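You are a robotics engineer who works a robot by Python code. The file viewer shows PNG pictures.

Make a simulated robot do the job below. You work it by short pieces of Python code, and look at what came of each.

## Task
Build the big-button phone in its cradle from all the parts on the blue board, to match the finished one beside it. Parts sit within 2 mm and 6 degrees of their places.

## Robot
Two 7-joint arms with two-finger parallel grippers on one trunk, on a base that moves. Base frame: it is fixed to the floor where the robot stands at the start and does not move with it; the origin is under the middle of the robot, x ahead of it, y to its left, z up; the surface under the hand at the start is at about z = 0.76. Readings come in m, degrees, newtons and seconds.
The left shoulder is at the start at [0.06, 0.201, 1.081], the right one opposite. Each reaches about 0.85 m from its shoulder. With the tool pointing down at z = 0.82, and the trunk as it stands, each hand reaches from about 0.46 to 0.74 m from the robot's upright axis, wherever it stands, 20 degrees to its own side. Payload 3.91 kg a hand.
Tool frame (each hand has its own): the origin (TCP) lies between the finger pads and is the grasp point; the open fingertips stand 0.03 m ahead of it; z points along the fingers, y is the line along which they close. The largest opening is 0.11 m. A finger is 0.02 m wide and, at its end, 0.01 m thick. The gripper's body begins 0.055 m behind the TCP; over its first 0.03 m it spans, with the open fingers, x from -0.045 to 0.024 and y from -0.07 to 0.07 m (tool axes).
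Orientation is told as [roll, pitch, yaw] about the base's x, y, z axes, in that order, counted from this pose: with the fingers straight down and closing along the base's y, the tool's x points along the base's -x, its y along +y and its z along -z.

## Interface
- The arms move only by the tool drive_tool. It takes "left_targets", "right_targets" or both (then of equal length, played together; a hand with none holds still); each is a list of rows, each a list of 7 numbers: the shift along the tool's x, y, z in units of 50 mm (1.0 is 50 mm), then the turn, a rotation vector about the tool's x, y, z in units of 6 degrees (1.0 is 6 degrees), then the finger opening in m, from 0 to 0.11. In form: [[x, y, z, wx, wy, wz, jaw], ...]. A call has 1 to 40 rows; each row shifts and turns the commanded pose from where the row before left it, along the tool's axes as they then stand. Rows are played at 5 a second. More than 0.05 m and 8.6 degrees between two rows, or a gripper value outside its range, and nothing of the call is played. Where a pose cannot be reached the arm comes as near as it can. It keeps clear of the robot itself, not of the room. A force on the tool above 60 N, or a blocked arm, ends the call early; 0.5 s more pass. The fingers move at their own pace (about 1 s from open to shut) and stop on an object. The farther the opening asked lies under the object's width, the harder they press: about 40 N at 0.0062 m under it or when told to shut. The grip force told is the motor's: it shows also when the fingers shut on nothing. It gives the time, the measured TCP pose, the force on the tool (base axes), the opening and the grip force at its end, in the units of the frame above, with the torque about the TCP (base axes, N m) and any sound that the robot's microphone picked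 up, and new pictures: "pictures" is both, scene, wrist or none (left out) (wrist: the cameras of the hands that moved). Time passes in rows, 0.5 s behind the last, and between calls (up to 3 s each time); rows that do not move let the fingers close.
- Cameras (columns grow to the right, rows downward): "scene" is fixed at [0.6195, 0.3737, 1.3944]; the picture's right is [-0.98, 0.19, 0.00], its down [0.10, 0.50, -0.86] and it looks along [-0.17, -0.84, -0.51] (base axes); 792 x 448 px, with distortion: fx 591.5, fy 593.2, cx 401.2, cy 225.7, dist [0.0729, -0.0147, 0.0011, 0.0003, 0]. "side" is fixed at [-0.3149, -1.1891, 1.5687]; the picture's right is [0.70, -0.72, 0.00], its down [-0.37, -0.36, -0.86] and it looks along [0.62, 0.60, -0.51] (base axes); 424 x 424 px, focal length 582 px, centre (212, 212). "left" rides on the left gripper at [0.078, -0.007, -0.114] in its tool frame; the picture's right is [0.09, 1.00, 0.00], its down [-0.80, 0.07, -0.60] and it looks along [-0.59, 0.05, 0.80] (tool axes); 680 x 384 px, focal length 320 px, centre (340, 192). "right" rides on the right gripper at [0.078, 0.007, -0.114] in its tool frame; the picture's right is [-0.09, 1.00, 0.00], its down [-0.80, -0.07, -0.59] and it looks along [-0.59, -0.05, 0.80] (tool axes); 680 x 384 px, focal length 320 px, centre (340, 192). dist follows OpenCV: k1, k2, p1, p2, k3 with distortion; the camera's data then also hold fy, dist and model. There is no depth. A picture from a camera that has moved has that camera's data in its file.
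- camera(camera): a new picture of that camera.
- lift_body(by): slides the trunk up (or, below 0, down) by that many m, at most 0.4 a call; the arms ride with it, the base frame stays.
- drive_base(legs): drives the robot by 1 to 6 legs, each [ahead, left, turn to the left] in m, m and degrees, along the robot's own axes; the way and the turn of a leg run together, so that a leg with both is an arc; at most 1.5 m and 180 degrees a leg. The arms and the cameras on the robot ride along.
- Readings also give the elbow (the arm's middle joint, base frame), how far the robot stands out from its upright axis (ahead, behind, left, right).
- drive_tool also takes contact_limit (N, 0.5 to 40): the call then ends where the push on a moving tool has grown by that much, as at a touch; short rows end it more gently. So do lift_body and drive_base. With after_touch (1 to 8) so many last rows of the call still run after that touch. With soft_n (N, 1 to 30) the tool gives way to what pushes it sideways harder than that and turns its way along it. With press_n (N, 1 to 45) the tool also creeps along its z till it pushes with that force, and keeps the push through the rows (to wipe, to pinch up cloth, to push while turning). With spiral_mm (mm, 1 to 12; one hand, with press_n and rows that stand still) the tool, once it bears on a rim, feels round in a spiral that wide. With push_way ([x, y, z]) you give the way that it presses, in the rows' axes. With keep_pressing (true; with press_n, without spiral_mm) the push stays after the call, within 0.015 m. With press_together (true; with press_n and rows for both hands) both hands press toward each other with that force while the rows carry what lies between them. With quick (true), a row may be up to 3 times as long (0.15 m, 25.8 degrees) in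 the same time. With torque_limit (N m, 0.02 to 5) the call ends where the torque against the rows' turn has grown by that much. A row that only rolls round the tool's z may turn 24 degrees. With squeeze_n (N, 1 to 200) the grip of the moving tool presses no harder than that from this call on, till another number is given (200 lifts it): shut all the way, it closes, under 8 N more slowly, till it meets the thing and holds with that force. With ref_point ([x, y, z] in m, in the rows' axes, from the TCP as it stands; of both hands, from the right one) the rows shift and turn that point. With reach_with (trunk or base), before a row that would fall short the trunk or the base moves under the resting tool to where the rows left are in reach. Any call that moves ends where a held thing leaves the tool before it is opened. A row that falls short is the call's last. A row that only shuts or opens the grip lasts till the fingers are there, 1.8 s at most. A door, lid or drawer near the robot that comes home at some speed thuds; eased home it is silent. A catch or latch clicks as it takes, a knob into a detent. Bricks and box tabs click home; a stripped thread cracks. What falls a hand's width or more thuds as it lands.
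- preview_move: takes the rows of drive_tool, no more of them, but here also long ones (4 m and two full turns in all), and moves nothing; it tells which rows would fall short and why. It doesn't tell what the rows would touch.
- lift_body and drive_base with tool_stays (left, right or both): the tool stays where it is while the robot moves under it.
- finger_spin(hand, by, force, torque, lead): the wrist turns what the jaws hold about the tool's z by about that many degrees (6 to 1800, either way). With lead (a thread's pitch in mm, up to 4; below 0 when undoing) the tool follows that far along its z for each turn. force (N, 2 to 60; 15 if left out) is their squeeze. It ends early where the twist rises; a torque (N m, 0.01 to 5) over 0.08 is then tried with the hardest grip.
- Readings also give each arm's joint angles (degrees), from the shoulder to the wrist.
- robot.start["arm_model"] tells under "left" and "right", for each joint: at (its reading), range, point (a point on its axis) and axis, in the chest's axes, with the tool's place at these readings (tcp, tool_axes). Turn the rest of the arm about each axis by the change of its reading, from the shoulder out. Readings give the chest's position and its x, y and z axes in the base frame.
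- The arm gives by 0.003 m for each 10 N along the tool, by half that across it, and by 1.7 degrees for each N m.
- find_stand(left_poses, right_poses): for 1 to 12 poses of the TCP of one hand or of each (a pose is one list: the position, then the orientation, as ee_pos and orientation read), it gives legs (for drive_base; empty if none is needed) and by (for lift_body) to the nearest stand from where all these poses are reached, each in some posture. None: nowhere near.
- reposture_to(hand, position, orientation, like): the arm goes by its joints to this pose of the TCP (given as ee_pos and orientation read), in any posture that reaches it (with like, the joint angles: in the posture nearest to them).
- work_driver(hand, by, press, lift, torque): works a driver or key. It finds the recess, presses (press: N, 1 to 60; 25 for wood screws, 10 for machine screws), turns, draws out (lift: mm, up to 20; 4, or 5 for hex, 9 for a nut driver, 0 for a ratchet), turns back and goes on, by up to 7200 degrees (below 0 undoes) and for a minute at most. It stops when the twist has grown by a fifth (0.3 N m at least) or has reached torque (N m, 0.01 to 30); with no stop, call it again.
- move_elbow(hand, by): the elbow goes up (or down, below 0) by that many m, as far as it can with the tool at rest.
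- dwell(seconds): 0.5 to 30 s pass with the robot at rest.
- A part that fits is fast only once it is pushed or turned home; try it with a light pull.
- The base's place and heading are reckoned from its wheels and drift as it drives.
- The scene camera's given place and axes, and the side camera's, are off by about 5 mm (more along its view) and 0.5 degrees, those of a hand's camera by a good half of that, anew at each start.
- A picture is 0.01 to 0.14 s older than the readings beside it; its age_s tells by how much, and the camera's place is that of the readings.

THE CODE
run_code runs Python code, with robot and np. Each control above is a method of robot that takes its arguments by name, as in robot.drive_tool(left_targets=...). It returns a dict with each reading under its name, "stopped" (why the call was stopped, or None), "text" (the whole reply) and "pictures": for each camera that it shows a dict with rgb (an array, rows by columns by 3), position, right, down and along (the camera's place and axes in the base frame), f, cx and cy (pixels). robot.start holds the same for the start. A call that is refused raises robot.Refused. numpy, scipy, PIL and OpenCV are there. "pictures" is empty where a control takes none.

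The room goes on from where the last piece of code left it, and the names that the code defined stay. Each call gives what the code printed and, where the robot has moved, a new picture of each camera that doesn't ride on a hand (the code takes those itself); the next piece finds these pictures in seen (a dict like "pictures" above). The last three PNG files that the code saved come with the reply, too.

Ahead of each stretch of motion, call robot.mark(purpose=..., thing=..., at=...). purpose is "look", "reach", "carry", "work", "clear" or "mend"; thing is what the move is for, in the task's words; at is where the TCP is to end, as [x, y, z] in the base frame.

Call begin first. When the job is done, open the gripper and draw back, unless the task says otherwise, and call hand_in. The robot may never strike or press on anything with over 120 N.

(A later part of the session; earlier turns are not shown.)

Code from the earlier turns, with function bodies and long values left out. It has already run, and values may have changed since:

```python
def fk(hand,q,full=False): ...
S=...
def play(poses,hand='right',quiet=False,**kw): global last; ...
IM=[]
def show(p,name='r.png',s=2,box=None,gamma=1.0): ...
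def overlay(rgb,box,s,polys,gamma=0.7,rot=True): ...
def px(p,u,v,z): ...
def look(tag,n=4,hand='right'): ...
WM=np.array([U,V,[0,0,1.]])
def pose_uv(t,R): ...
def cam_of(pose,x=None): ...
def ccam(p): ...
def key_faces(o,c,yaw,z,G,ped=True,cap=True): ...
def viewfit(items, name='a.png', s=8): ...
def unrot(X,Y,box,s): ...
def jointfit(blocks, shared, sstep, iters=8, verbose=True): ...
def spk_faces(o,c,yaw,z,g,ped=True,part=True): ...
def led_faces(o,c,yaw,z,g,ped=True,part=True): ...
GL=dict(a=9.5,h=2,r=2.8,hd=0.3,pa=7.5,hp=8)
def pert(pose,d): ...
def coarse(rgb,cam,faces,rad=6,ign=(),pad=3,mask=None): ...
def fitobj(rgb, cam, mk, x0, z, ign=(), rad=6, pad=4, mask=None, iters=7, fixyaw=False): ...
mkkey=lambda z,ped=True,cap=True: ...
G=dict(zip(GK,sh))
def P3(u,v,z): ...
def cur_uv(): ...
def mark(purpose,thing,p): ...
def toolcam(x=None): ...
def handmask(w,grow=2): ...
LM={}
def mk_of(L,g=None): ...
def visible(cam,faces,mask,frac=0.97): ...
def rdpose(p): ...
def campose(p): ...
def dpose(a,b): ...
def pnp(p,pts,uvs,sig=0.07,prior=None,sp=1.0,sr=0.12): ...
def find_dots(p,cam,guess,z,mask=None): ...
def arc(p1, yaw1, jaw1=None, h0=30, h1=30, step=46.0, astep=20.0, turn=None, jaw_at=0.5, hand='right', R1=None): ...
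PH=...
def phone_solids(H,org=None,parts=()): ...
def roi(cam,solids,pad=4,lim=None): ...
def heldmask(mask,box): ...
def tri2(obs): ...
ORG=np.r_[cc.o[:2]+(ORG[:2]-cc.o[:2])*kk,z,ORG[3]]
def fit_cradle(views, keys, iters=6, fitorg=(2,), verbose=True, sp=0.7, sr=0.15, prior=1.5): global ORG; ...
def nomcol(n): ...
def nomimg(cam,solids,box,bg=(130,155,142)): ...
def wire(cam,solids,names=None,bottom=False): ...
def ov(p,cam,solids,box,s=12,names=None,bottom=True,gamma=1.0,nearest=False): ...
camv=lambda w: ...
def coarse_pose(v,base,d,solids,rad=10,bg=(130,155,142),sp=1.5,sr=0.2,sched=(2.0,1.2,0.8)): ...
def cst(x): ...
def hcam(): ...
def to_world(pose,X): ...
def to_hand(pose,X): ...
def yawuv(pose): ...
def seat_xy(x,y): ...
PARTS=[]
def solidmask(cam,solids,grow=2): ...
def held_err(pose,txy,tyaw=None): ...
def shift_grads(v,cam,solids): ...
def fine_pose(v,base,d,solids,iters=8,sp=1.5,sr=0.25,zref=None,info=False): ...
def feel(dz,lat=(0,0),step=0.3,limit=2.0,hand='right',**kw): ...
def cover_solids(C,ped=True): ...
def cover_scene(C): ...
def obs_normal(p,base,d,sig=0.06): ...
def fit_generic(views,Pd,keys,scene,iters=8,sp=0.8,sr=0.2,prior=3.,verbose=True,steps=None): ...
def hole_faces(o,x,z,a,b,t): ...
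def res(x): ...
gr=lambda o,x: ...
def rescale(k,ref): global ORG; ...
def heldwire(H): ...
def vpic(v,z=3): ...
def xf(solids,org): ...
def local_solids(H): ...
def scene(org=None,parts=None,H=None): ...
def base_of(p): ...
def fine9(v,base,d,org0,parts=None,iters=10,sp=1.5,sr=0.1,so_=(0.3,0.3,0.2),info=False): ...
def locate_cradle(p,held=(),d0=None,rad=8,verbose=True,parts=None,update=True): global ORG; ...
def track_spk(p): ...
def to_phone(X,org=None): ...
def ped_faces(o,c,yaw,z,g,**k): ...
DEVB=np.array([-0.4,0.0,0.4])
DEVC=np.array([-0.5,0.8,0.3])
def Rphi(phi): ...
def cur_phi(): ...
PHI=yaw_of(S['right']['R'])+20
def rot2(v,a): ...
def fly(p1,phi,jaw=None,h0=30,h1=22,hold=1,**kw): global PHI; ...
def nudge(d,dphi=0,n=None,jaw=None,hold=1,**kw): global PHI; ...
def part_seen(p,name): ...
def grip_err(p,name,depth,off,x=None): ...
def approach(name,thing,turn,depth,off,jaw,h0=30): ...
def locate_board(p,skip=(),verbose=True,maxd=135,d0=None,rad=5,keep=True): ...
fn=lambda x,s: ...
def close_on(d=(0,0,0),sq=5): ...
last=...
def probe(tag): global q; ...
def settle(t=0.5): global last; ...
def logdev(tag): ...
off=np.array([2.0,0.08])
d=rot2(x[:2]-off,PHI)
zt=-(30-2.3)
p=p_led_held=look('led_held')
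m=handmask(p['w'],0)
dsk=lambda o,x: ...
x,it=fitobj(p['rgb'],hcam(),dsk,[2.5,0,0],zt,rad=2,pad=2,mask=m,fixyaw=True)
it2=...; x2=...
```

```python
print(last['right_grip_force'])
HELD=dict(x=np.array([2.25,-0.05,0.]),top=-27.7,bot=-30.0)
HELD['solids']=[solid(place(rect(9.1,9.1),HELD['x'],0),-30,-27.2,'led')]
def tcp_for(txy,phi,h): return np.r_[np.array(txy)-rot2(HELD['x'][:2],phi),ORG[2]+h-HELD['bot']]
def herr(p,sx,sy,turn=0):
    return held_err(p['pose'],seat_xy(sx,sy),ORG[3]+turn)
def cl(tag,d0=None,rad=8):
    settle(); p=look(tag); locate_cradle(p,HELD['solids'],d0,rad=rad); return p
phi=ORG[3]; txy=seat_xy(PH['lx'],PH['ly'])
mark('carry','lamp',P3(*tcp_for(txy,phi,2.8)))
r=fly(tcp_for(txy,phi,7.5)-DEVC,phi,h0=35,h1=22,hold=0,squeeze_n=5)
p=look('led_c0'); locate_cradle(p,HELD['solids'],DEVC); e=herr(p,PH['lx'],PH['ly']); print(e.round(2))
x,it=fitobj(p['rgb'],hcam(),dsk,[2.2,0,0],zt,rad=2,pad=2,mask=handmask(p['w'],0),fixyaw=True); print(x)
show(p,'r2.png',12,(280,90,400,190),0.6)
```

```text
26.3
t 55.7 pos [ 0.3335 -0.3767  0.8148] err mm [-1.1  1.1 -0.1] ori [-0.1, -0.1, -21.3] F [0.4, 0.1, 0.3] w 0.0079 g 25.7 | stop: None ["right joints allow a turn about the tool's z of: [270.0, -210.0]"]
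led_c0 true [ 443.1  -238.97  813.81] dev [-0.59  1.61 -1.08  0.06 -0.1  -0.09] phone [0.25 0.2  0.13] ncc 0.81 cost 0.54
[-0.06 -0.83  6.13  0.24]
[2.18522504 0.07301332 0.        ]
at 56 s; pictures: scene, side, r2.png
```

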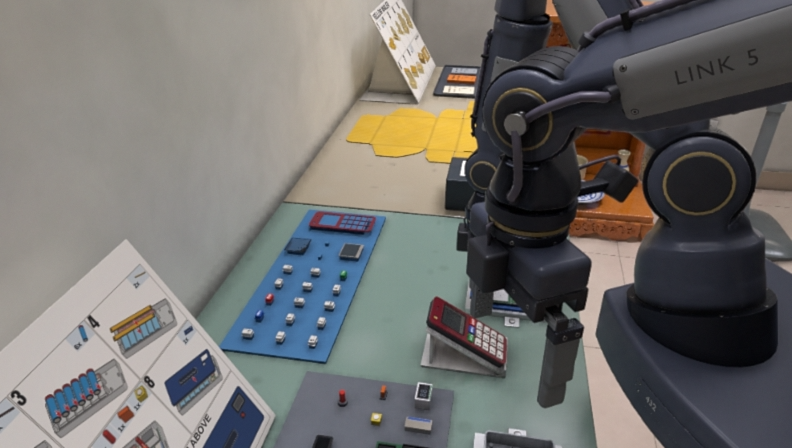

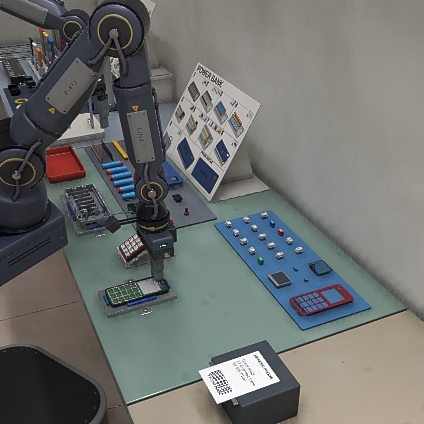

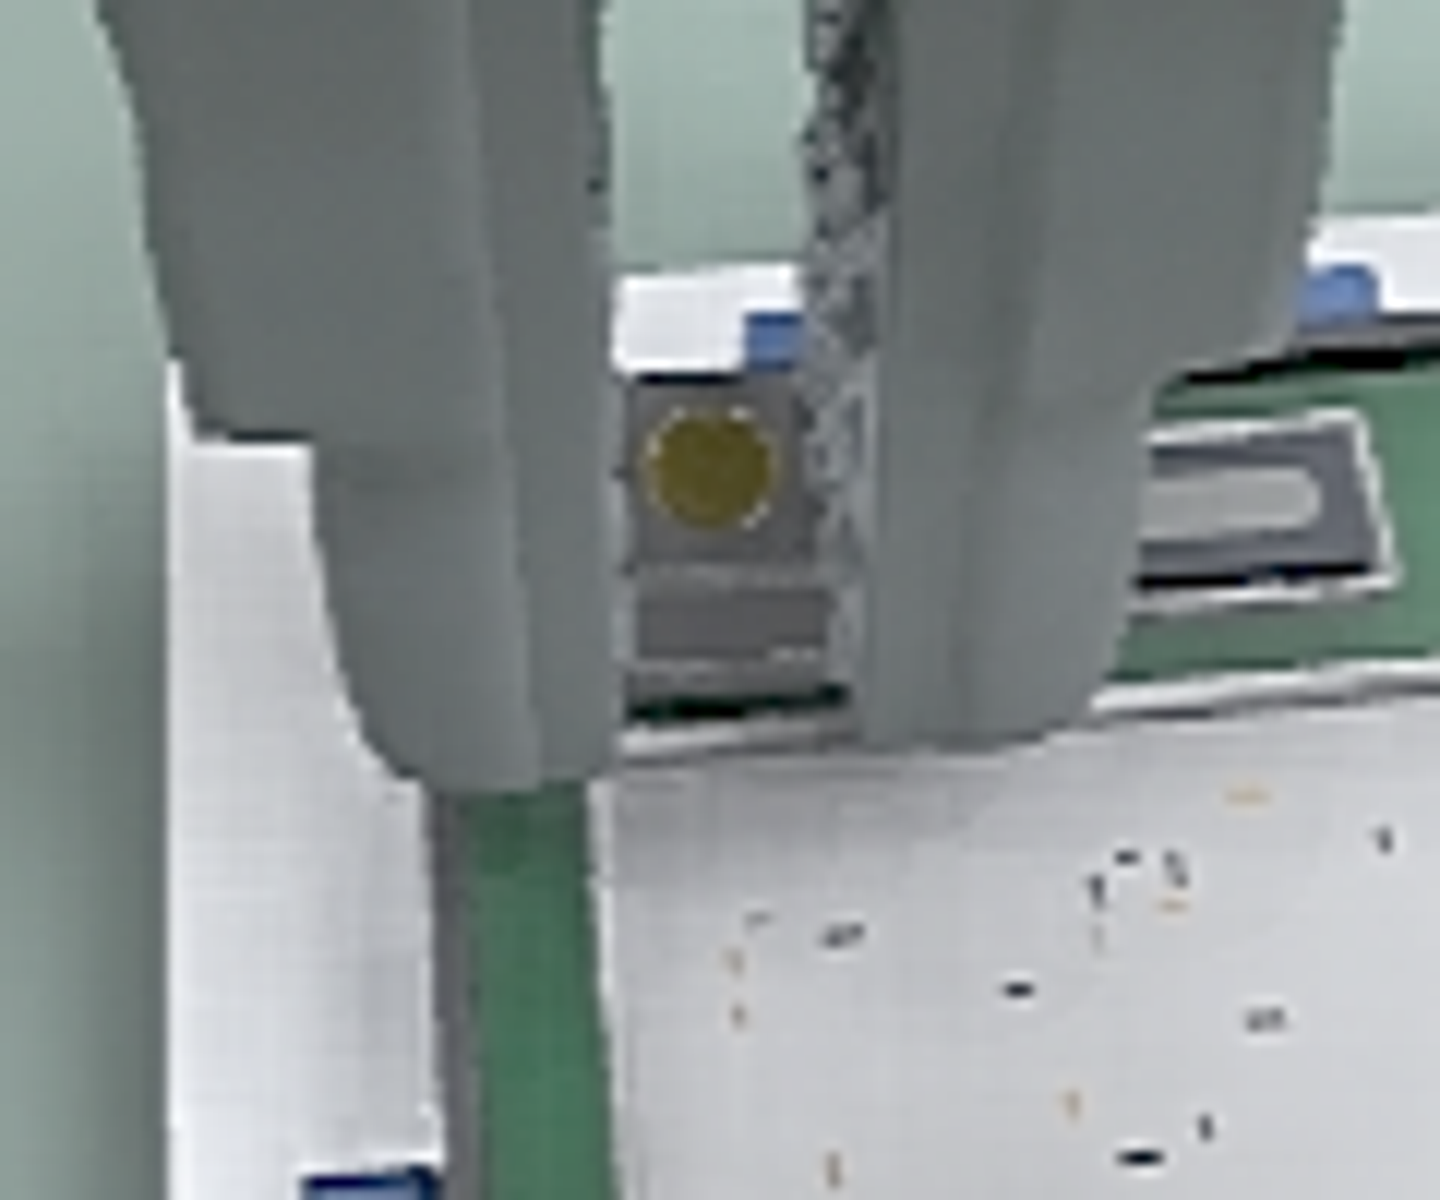

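```python
HELD['x'][:2]=[2.22,0.03]
e=herr(p,PH['lx'],PH['ly'])
r=nudge([e[0],e[1],3.3-e[2]],dphi=e[3],n=2,hold=0)
p=cl('led_c1',p['d'],rad=3); e=herr(p,PH['lx'],PH['ly']); print(e.round(2),last['right_contact_force'])
```

```text
t 56.4 pos [ 0.3338 -0.3774  0.8134] err mm [-0.5  1.3  1.3] ori [-0.2, -0.2, -20.7] F [0.3, 0.4, -0.7] w 0.0079 g 26.5 | stop: None ["right joints allow a turn about the tool's z of: [270.0, -210.0]"]
led_c1 true [ 443.23 -240.65  811.87] dev [-0.42  0.83 -0.18  0.09 -0.14 -0.03] phone [0.25 0.19 0.12] ncc 0.80 cost 0.52
[-0.11  0.68  4.19 -0.25] [0.0, 0.0, -0.5]
at 57 s; pictures: scene, side
```

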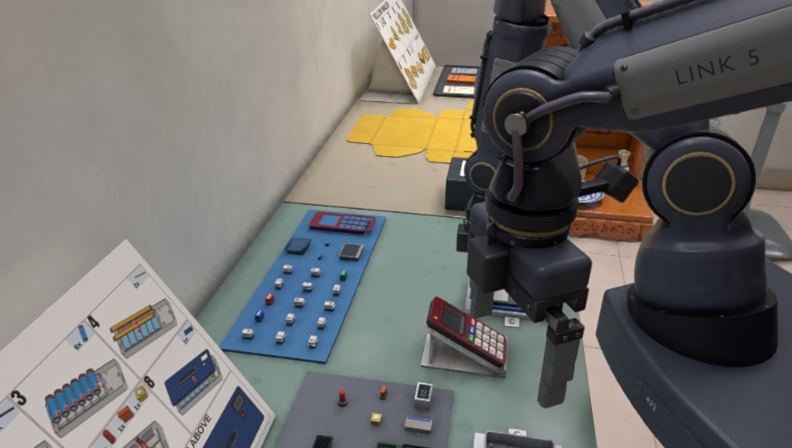

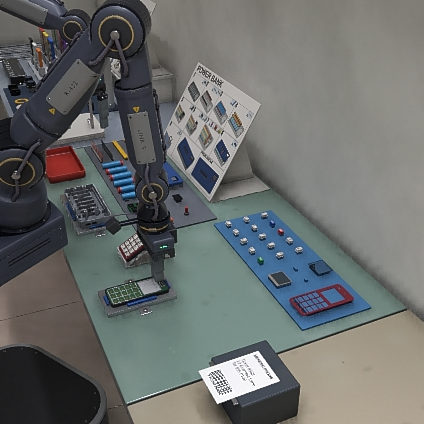

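```python
r=nudge([e[0],e[1]+0.25,2.95-e[2]],n=1,hold=0)
p=cl('led_c2',p['d'],rad=2); e=herr(p,PH['lx'],PH['ly']); print(e.round(2),last['right_contact_force'])
```

```text
t 57.4 pos [ 0.3338 -0.3767  0.8112] err mm [-0.7  1.   0.4] ori [-0.2, -0.2, -20.7] F [-1.1, 1.0, -0.8] w 0.0079 g 26.3 | stop: None ["right joints allow a turn about the tool's z of: [270.0, -210.0]"]
led_c2 true [ 443.21 -239.78  810.58] dev [-0.32  0.77 -0.23  0.07 -0.09 -0.05] phone [0.25 0.22 0.13] ncc 0.84 cost 0.55
[-0.09 -0.09  2.9  -0.22] [0.7, 0.0, -0.2]
at 58 s; pictures: scene, side
```

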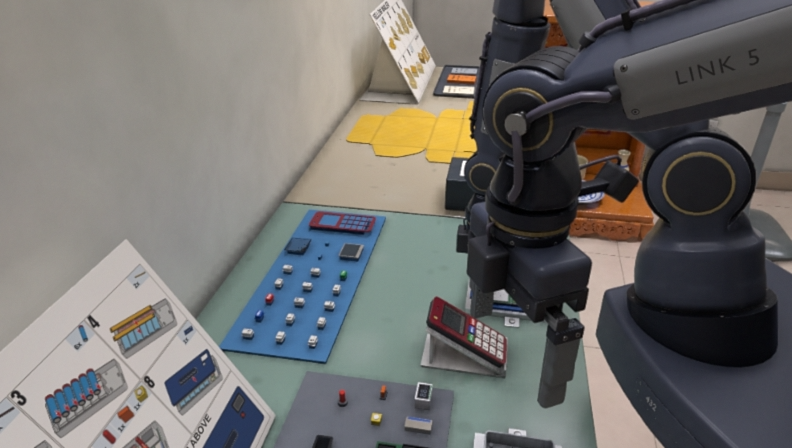

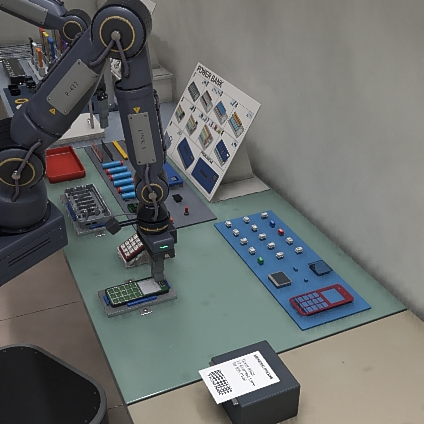

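```python
r=nudge([e[0],e[1],-0.7],n=1,hold=0)
p=cl('led_c3',p['d'],rad=2); e=herr(p,PH['lx'],PH['ly']); print(e.round(2),last['right_contact_force'])
overlay(p['rgb'],(310,120,375,165),22,wire(cam_of(p['pose']),scene(),('seat',),False)+heldwire(HELD),0.5).save('a.png')
```

```text
t 58.3 pos [ 0.3338 -0.3771  0.8093] err mm [-0.6  0.7 -0.8] ori [-0.2, -0.2, -20.7] F [-0.7, 0.0, 0.3] w 0.0079 g 25.9 | stop: None ["right joints allow a turn about the tool's z of: [270.0, -210.0]"]
led_c3 true [ 443.16 -239.3   809.97] dev [-0.29  1.34 -0.14  0.1  -0.07 -0.03] phone [0.18 0.2  0.12] ncc 0.81 cost 0.54
[-0.16 -0.62  2.29 -0.25] [0.1, 0.0, 0.2]
at 59 s; pictures: scene, side, a.png
```

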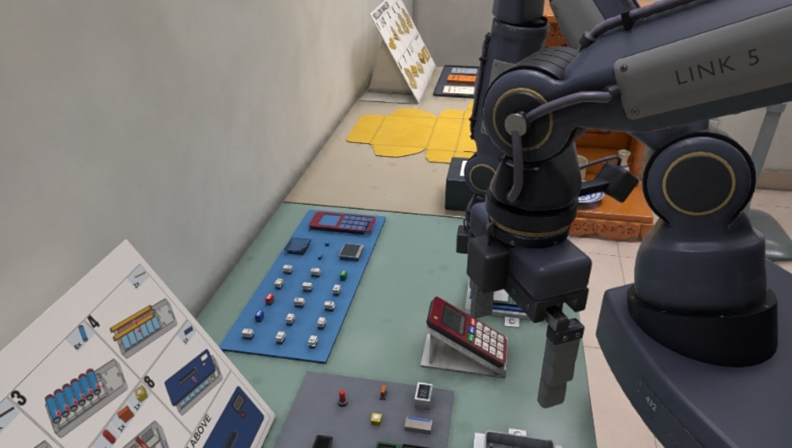

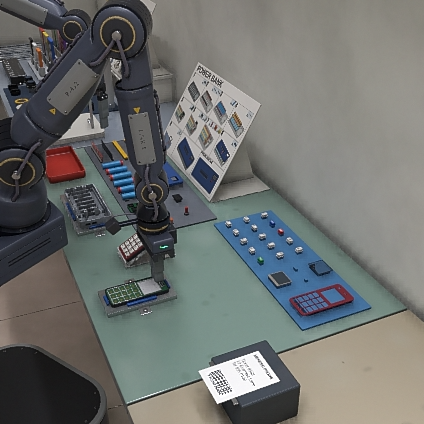

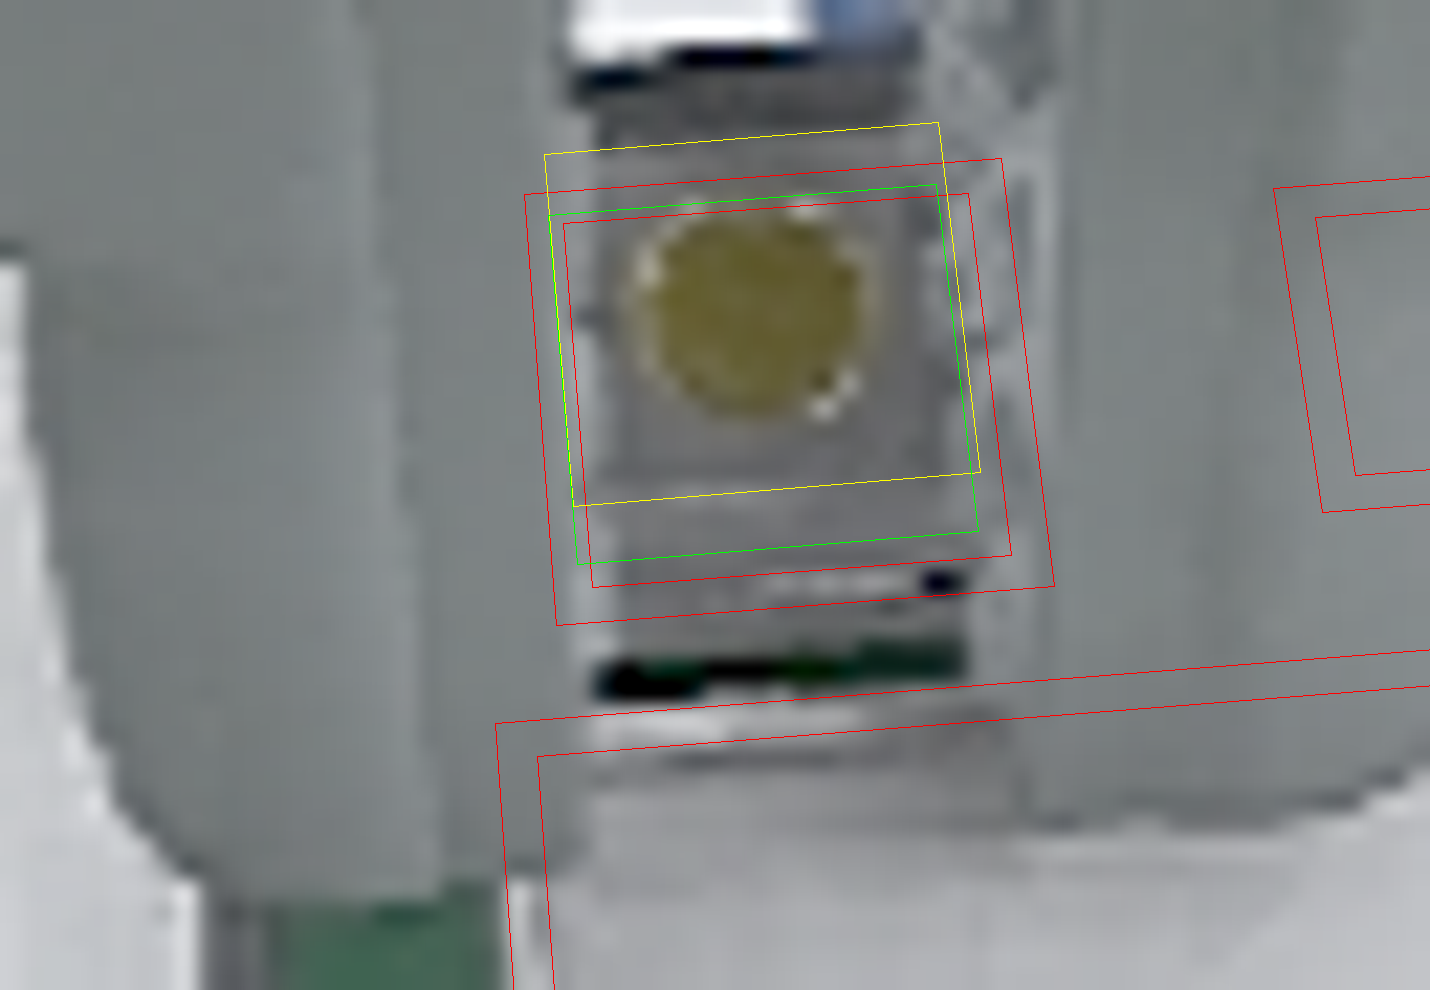

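```python
r=nudge([e[0],e[1],-0.25],n=1,hold=0)
p=cl('led_c4',p['d'],rad=2); e=herr(p,PH['lx'],PH['ly']); print(e.round(2),last['right_contact_force'])
```

```text
t 59.5 pos [ 0.3336 -0.3776  0.8092] err mm [-0.4  0.7 -0.7] ori [-0.2, -0.2, -20.7] F [0.6, 1.1, 3.3] w 0.0079 g 26.3 | stop: None ["right joints allow a turn about the tool's z of: [270.0, -210.0]"]
led_c4 true [ 443.17 -239.95  809.89] dev [-0.12  1.31  0.03  0.1  -0.24  0.03] phone [0.16 0.15 0.13] ncc 0.82 cost 0.53
[-0.17 -0.03  2.21 -0.26] [0.3, 0.8, 1.5]
at 60 s; pictures: scene, side
```

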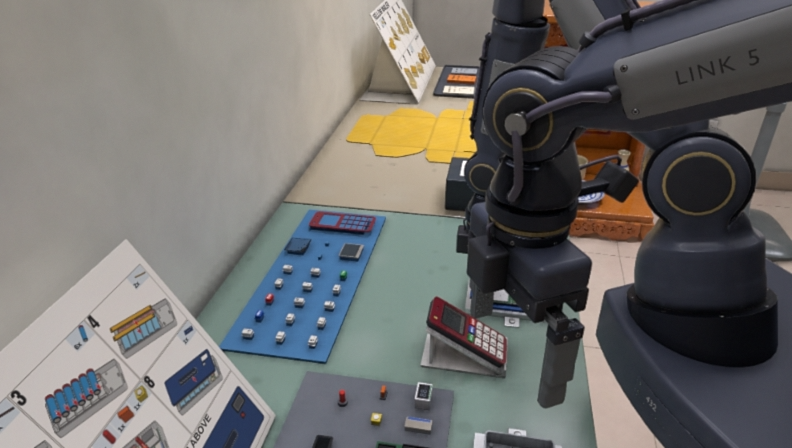

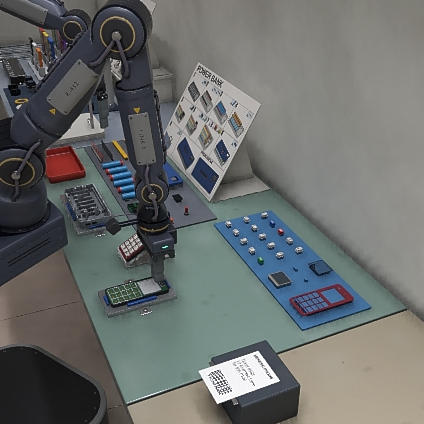

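```python
r=nudge([-0.2,0,0.25],n=1,hold=0)
p=cl('led_c5',p['d'],rad=2); e=herr(p,PH['lx'],PH['ly']); print(e.round(2),last['right_contact_force'])
def release(jaw):
    s=S['right']; return play([(s['p'],s['R'],jaw)])
if np.abs(e[:2]).max()<0.15:
    mark('clear','lamp',S['right']['p'])
    p_before=p; r=release(0.016); p=cl('led_rel',p['d'],rad=2); print(last['right_width'],herr(p,PH['lx'],PH['ly']).round(2))
    zt=ORG[2]+PH['zf']+2.3; cam=cam_of(p['pose'])
    x,it=fitobj(p['rgb'],cam,lambda o,x:prism(place(disc(GL['r']),x,0),zt,zt+GL['hd'],o,'g'),[*seat_xy(PH['lx'],PH['ly']),0],zt,rad=3,pad=2,mask=handmask(p['w'],0),fixyaw=True)
    print('off seat',to_phone(x)-[PH['lx'],PH['ly']])
    show(p,'r2.png',20,(310,115,375,170),0.55)
```

```text
t 60.3 pos [ 0.3334 -0.3772  0.81  ] err mm [-0.5  1.1 -0.1] ori [-0.2, -0.2, -20.7] F [0.0, 0.7, 2.6] w 0.0079 g 26.5 | stop: None ["right joints allow a turn about the tool's z of: [270.0, -210.0]"]
led_c5 true [ 443.17 -240.02  809.89] dev [ 0.08  1.24 -0.22  0.1  -0.22  0.03] phone [0.16 0.09 0.12] ncc 0.81 cost 0.54
[-0.17 -0.03  2.22 -0.27] [0.2, 0.2, 1.9]
at 61 s; pictures: scene, side
```

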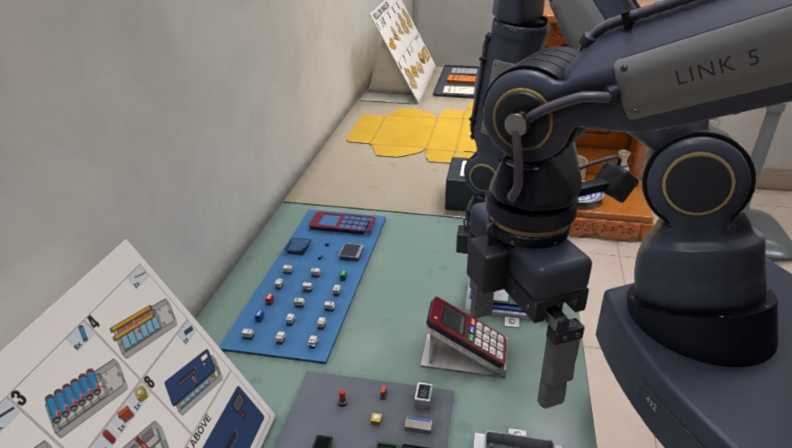

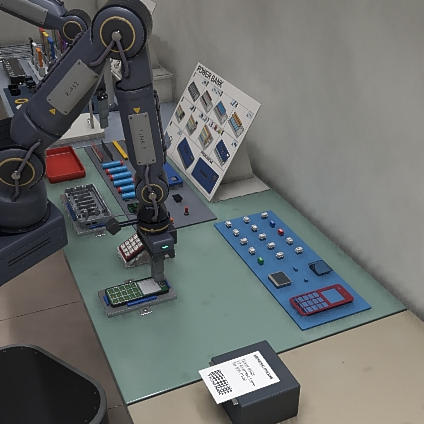

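```python
r=nudge([0,0,0.7],n=1,hold=0)
p=cl('led_c6',p['d'],rad=2); e=herr(p,PH['lx'],PH['ly']); print(e.round(2),last['right_contact_force'])
def led_release(p):
    mark('clear','lamp',S['right']['p'])
    r=release(0.016); p=cl('led_rel',p['d'],rad=2); print(last['right_width'],herr(p,PH['lx'],PH['ly']).round(2))
    zt=ORG[2]+PH['zf']+2.3; cam=cam_of(p['pose'])
    x,it=fitobj(p['rgb'],cam,lambda o,x:prism(place(disc(GL['r']),x,0),zt,zt+GL['hd'],o,'g'),[*seat_xy(PH['lx'],PH['ly']),0],zt,rad=3,pad=2,mask=handmask(p['w'],0),fixyaw=True)
    print('off seat',to_phone(x)-[PH['lx'],PH['ly']])
    show(p,'r2.png',20,(310,115,375,170),0.55); return p,x
if np.abs(e[:2]).max()<0.15: p,x=led_release(p)
```

```text
t 61.2 pos [ 0.3326 -0.3779  0.8112] err mm [-1.3  0.4  0.4] ori [-0.2, -0.2, -20.7] F [0.4, 0.2, 0.2] w 0.0079 g 26.1 | stop: None ["right joints allow a turn about the tool's z of: [270.0, -210.0]"]
led_c6 true [ 443.28 -240.49  809.99] dev [ 0.19  0.77 -0.82  0.1  -0.16 -0.07] phone [0.18 0.09 0.07] ncc 0.79 cost 0.54
[-0.24  0.38  2.31 -0.3 ] [0.5, 0.4, 0.3]
at 62 s; pictures: scene, side
```

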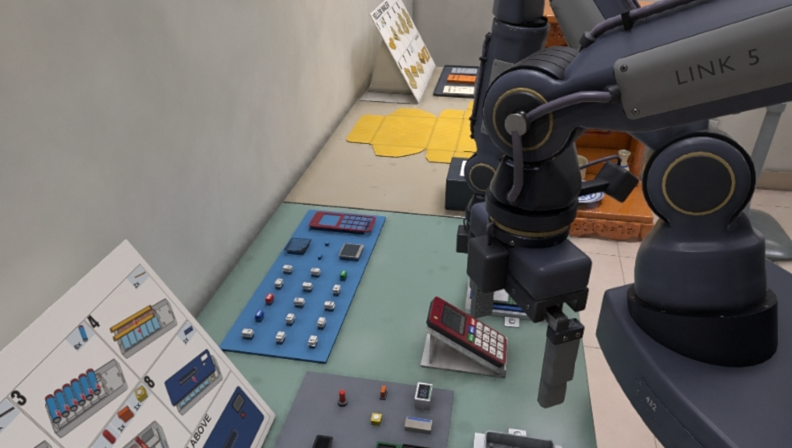

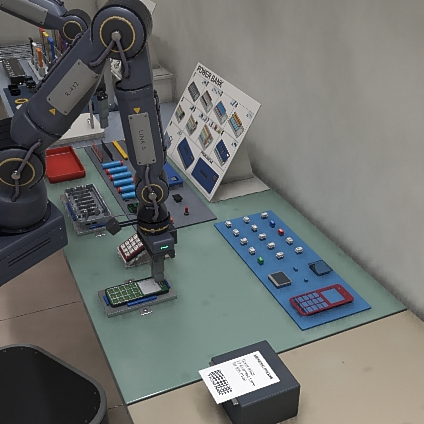

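```python
for i in range(3):
    r=nudge([e[0],e[1],0],n=1,hold=0)
    p=cl('led_c7',p['d'],rad=2); e=herr(p,PH['lx'],PH['ly']); print(e.round(2),last['right_contact_force'])
    if np.abs(e[:2]).max()<0.16:
        p_bef=p; p,x=led_release(p); break
```

```text
t 62.1 pos [ 0.3333 -0.3768  0.8129] err mm [-0.5  1.   2.1] ori [-0.2, -0.2, -20.7] F [-0.1, 0.3, 0.3] w 0.0079 g 26.4 | stop: None ["right joints allow a turn about the tool's z of: [270.0, -210.0]"]
led_c7 true [ 443.19 -239.9   810.15] dev [ 0.34  0.97 -0.66  0.09 -0.13 -0.02] phone [0.16 0.08 0.08] ncc 0.82 cost 0.52
[-0.16 -0.21  2.47 -0.31] [-0.2, 0.4, 0.5]
t 62.9 pos [ 0.3334 -0.3768  0.8129] err mm [-0.1  1.2  2.1] ori [-0.2, -0.2, -20.7] F [0.2, 0.1, -0.8] w 0.0079 g 26.1 | stop: None ["right joints allow a turn about the tool's z of: [270.0, -210.0]"]
led_c7 true [ 443.21 -239.92  810.17] dev [ 0.52  1.17 -0.64  0.1  -0.16 -0.02] phone [0.18 0.08 0.07] ncc 0.82 cost 0.53
[-0.17 -0.21  2.49 -0.31] [0.0, 0.7, -0.7]
t 63.8 pos [ 0.333  -0.3771  0.8118] err mm [-0.3  1.   1. ] ori [-0.2, -0.2, -20.7] F [0.1, 0.4, -0.2] w 0.0079 g 26.3 | stop: None ["right joints allow a turn about the tool's z of: [270.0, -210.0]"]
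led_c7 true [ 442.32 -240.48  810.3 ] dev [-0.2   0.81 -0.51  0.1  -0.15 -0.07] phone [0.17 0.06 0.08] ncc 0.80 cost 0.53
[ 0.73  0.37  2.62 -0.3 ] [0.6, 0.2, 1.0]
at 64 s; pictures: scene, side
```

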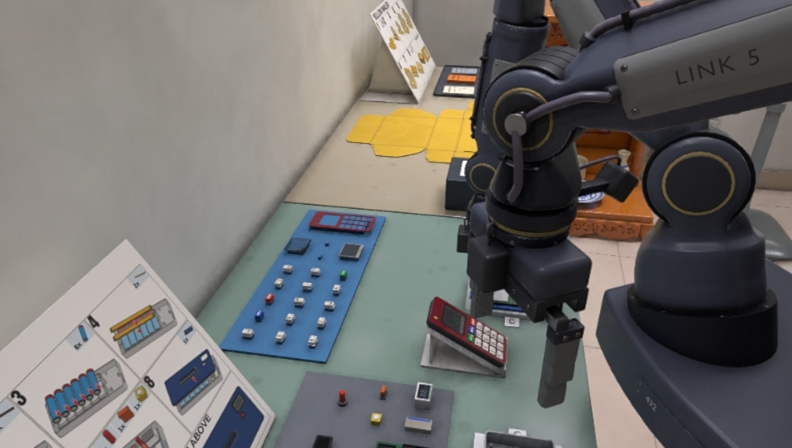

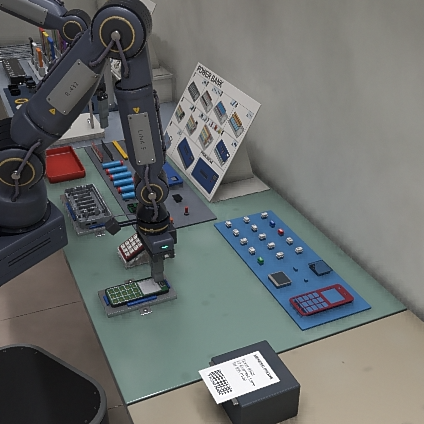

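```python
r=nudge([0.65,0.3,-0.1],n=1,hold=0)
p=cl('led_c8',p['d'],rad=2); e=herr(p,PH['lx'],PH['ly']); print(e.round(2),last['right_contact_force'])
if np.abs(e[:2]).max()<0.22:
    p_bef=p; p,x=led_release(p)
```

```text
t 64.8 pos [ 0.3328 -0.3786  0.8113] err mm [-1.2 -0.6  0.6] ori [-0.2, -0.2, -20.7] F [0.2, 0.3, -0.3] w 0.0079 g 26.5 | stop: None ["right joints allow a turn about the tool's z of: [270.0, -210.0]"]
led_c8 true [ 443.41 -240.78  810.47] dev [ 0.24  0.21 -0.24  0.12 -0.1   0.05] phone [0.17 0.09 0.06] ncc 0.84 cost 0.53
[-0.37  0.66  2.79 -0.3 ] [0.6, 0.4, 0.5]
at 65 s; pictures: scene, side
```

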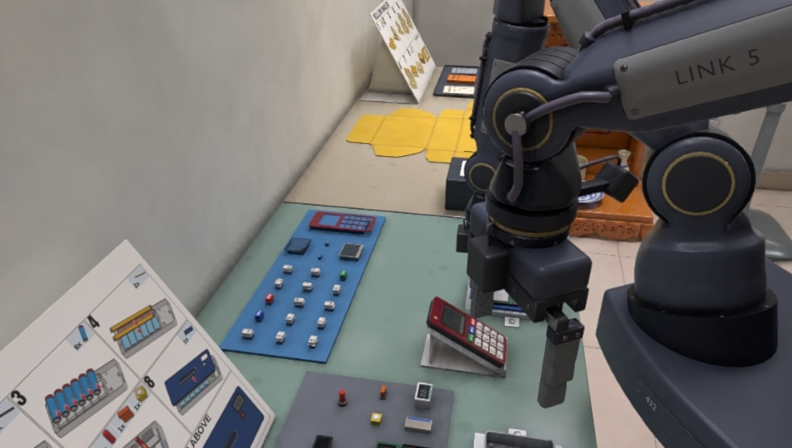

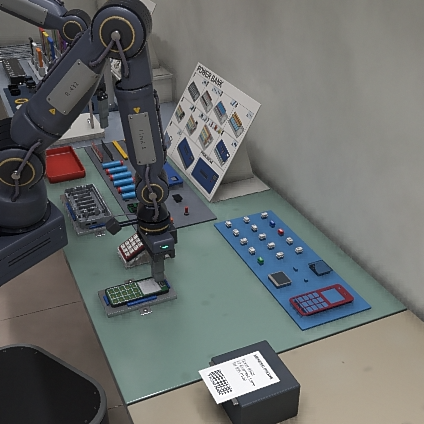

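```python
def jac(q=None):
    q=last['right_joint angles'] if q is None else q
    T,A,pts,axs=fk('right',q,True); Rc=np.array(last['chest axes']).T
    tip=T+A@np.array([0,0,0.0])
    return (WM@Rc@np.cross(axs,tip-pts).T)*1000*np.pi/180, WM@Rc@axs.T
Jp,Jr=jac(); print(last['right_joint angles']); print((Jp*0.1).round(2)); print((Jr*0.1).round(3))
for q in IM[-12:]:
    if 'pose' in q: print('%-8s'%q['tag'],'cmd',pose_uv(*q['cmd'])[0].round(2),'true',q['pose'][0].round(2),dpose(q['pose'],pose_uv(*q['cmd'])).round(2),'cam',dpose(campose(q),pose_uv(*q['cmd'])).round(3))
```

```text
[42.1, 27.3, -20.1, 130.8, -11.4, 5.9, -16.9]
[[-0.35 -0.38  0.32 -0.79  0.01 -0.34 -0.  ]
 [-0.46  0.21  0.57  0.44  0.04  0.11  0.  ]
 [-0.08 -0.43  0.01 -0.06 -0.   -0.   -0.  ]]
[[-0.017  0.023  0.059  0.048  0.01   0.03   0.   ]
 [ 0.03   0.094 -0.034  0.088 -0.003  0.095 -0.   ]
 [-0.094  0.025  0.073  0.002 -0.099 -0.    -0.1  ]]
led_c0   cmd [ 443.68 -240.57  814.88] true [ 443.1  -238.97  813.81] [-0.59  1.61 -1.08 -0.26 -0.26 -0.33] cam [-1.246  0.581 -0.017 -0.314 -0.161 -0.24 ]
led_c1   cmd [ 443.65 -241.48  812.05] true [ 443.23 -240.65  811.87] [-0.42  0.83 -0.18 -0.15 -0.16 -0.09] cam [-1.002  0.456  0.011 -0.243 -0.02  -0.053]
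led_c2   cmd [ 443.53 -240.55  810.81] true [ 443.21 -239.78  810.58] [-0.32  0.77 -0.23 -0.25 -0.16 -0.1 ] cam [-1.4    0.417  0.426 -0.327 -0.063 -0.049]
led_c3   cmd [ 443.44 -240.64  810.11] true [ 443.16 -239.3   809.97] [-0.29  1.34 -0.14 -0.22 -0.25 -0.09] cam [-0.539  0.186  0.578 -0.316 -0.176 -0.059]
led_c4   cmd [ 443.29 -241.26  809.86] true [ 443.17 -239.95  809.89] [-0.12  1.31  0.03 -0.18 -0.21 -0.07] cam [-0.303 -0.812  0.15  -0.283  0.025 -0.096]
led_c5   cmd [ 443.09 -241.26  810.11] true [ 443.17 -240.02  809.89] [ 0.08  1.24 -0.22 -0.18 -0.2  -0.07] cam [-0.062 -0.915 -0.095 -0.282  0.021 -0.104]
led_c6   cmd [ 443.09 -241.26  810.81] true [ 443.28 -240.49  809.99] [ 0.19  0.77 -0.82 -0.22 -0.2  -0.09] cam [ 0.525 -0.384 -0.913 -0.321 -0.035 -0.015]
led_c7   cmd [ 442.85 -240.88  810.81] true [ 443.19 -239.9   810.15] [ 0.34  0.97 -0.66 -0.21 -0.18 -0.07] cam [-1.154 -0.432 -0.696 -0.307 -0.049 -0.052]
led_c7   cmd [ 442.69 -241.08  810.81] true [ 443.21 -239.92  810.17] [ 0.52  1.17 -0.64 -0.2  -0.2  -0.07] cam [-0.869 -0.285 -0.699 -0.307 -0.048 -0.052]
led_c7   cmd [ 442.52 -241.29  810.81] true [ 442.32 -240.48  810.3 ] [-0.2   0.81 -0.51 -0.23 -0.16 -0.08] cam [-1.001  0.284 -0.348 -0.33  -0.009 -0.003]
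led_c8   cmd [ 443.17 -240.99  810.71] true [ 443.41 -240.78  810.47] [ 0.24  0.21 -0.24 -0.22 -0.19 -0.1 ] cam [-1.551 -0.143  0.36  -0.341 -0.087 -0.149]
at 65 s; pictures: none, as the robot has not moved
```

```python
s_=S['right']; c=cur_uv()
r=play([(P3(*(c+[-0.23,0.25,-0.2])),s_['R'],0.0),(P3(*(c+[-0.23,0.25,-1.4])),s_['R'],0.0)])
p=cl('led_c9',p['d'],rad=2); e=herr(p,PH['lx'],PH['ly']); print(e.round(2),last['right_contact_force'])
if np.abs(e[:2]).max()<0.22:
    p_bef=p; p,x=led_release(p)
```

```text
t 66.1 pos [ 0.3347 -0.3766  0.8118] err mm [0.8 1.1 2.5] ori [-0.3, -0.3, -20.7] F [0.0, -0.7, 2.2] w 0.0079 g 26.2 | stop: None ["right joints allow a turn about the tool's z of: [270.0, -210.0]"]
led_c9 true [ 442.62 -240.24  809.89] dev [-0.32  0.5   0.58  0.09 -0.11  0.03] phone [-0.39  0.11  0.11] ncc 0.79 cost 0.52
[-0.21  0.19  2.22 -0.34] [0.7, -0.3, 2.3]
t 67.2 pos [ 0.3343 -0.3764  0.8118] err mm [0.4 1.3 2.5] ori [-0.3, -0.2, -20.6] F [0.6, 0.7, 2.0] w 0.0159 g 0.0 | stop: None ["right joints allow a turn about the tool's z of: [270.0, -210.0]"]
led_rel true [ 442.44 -240.22  809.86] dev [-0.5   0.52  0.55  0.01 -0.07 -0.02] phone [-0.24  0.39 -0.94] ncc 0.74 cost 0.52
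0.0159 [ 0.44 -1.04  2.18 -1.33]
off seat [ 0.04111232 -0.05381692]
at 68 s; pictures: scene, side, r2.png
```

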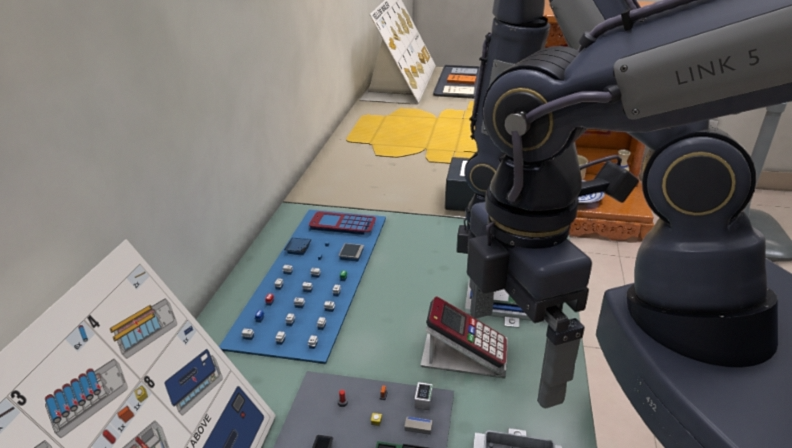

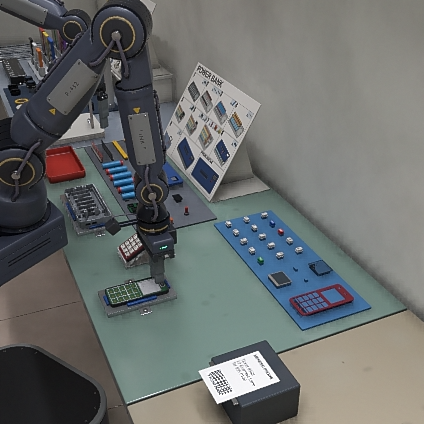

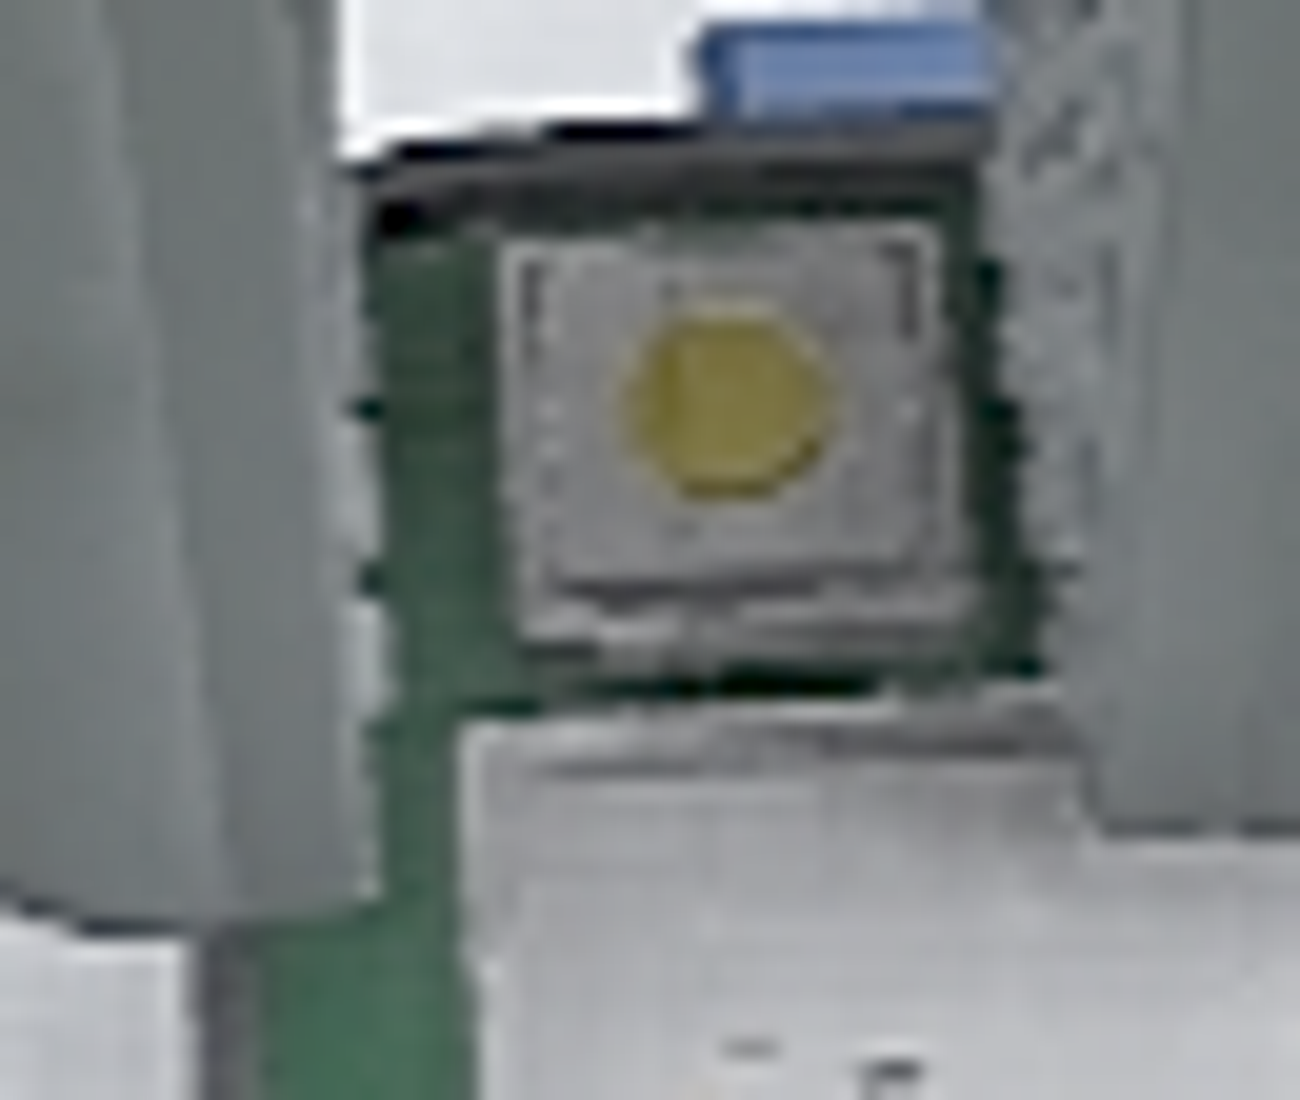

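```python
PARTS.append(solid(place(rect(9.1,9.1),[PH['lx'],PH['ly']],0),0.3,2.5,'led')); PARTS.append(solid(place(disc(2.7),[PH['lx'],PH['ly']],0),2.5,2.95,'ye'))
LM['2']=LM.pop('a1')
fine9.__defaults__=(None,10,1.5,0.1,(0.5,0.5,0.5),False)
def fly(p1,phi,jaw=None,h0=26,h1=18,up=6.,down=(5.,2.5),**kw):
    global PHI
    s=S['right']; keep=dict(s); poses=[]; p1=np.array(p1,float)
    if up: poses.append((s['p']+[0,0,up/1000],s['R'],s['jaw'])); s['p']=poses[0][0]
    z=sum(down); a=arc(p1+[0,0,z],phi-20,None,h0=h0,h1=h1,turn=phi-PHI); S['right'].update(keep)
    j=s['jaw'] if jaw is None else jaw
    poses+=[(q,R,s['jaw'] if i<1 else j) for i,(q,R,_) in enumerate(a)]
    for d in down: z-=d; poses.append((P3(*(p1+[0,0,z])),poses[-1][1],j))
    r=play(poses,**kw); PHI=phi; return r
KCOL={'CALL':'capG','MENU':'capB','END':'capR'}
def key_solids(name,c,yaw,z0):
    n=KCOL.get(name,'cap')
    return [solid(place(rect(G['B'],G['A']),c,yaw),z0,z0+G['tf'],'fl' if n=='cap' else n+'1',(),yaw),solid(place(rect(G['b'],G['a'],G['r']),c,yaw),z0+G['tf'],z0+G['h'],n,(),yaw),
            solid(place(rect(G['b']-2,G['a']-2),c,yaw),z0+G['h'],z0+G['h']+0.01,n+'*',(),yaw,sides=False)]
def reach_key(name,turn,depth=2.7,off=(0,0.05),above=0.8):
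    L=LM[name]; phi=L['x'][2]+turn
    while phi>169: phi-=360
    while phi<-211: phi+=360
    jaw=0.022 if turn%180==0 else 0.017
    tgt=np.r_[L['x'][:2]-rot2(off,phi),L['z']-depth+30]
    mark('reach','key %s on the blue board'%name,P3(*tgt))
    fly(tgt-DEVB+[0,0,above],phi,jaw)
    p=look(name+'_at'); locate_board(p,d0=DEVB); e=grip_err(p,name,depth,off); print('to go',e.round(2),'seen' if name in p['obs'] else 'NOT SEEN','dyaw',round(p['yaws'].get(name,np.nan)-L['x'][2],2))
    return p,e
DEVB=np.array([0.1,0.1,-0.2])
p,e=reach_key('MENU',0)
show(p); show(p,'r2.png',10,(280,90,400,190),0.7)
```

```text
t 71.2 pos [ 0.6967 -0.4056  0.808 ] err mm [-1.2 -0.1  1.4] ori [0.0, -0.1, -21.2] F [0.1, 0.8, -0.5] w 0.0221 g 0.1 | stop: None ["right joints allow a turn about the tool's z of: [190.0, -190.0]"]
MENU_at true [ 793.85 -143.57  806.63] dev [-0.63 -1.2   0.07 -0.07 -0.15  0.03] res *:0.09 5:0.07 7:0.17 END:0.44 #:0.18 MENU:2.04 n9:0.26 8:0.24
to go [ 1.78  1.31 -1.07] seen dyaw 0.3
at 71 s; pictures: scene, side, r.png, r2.png
```

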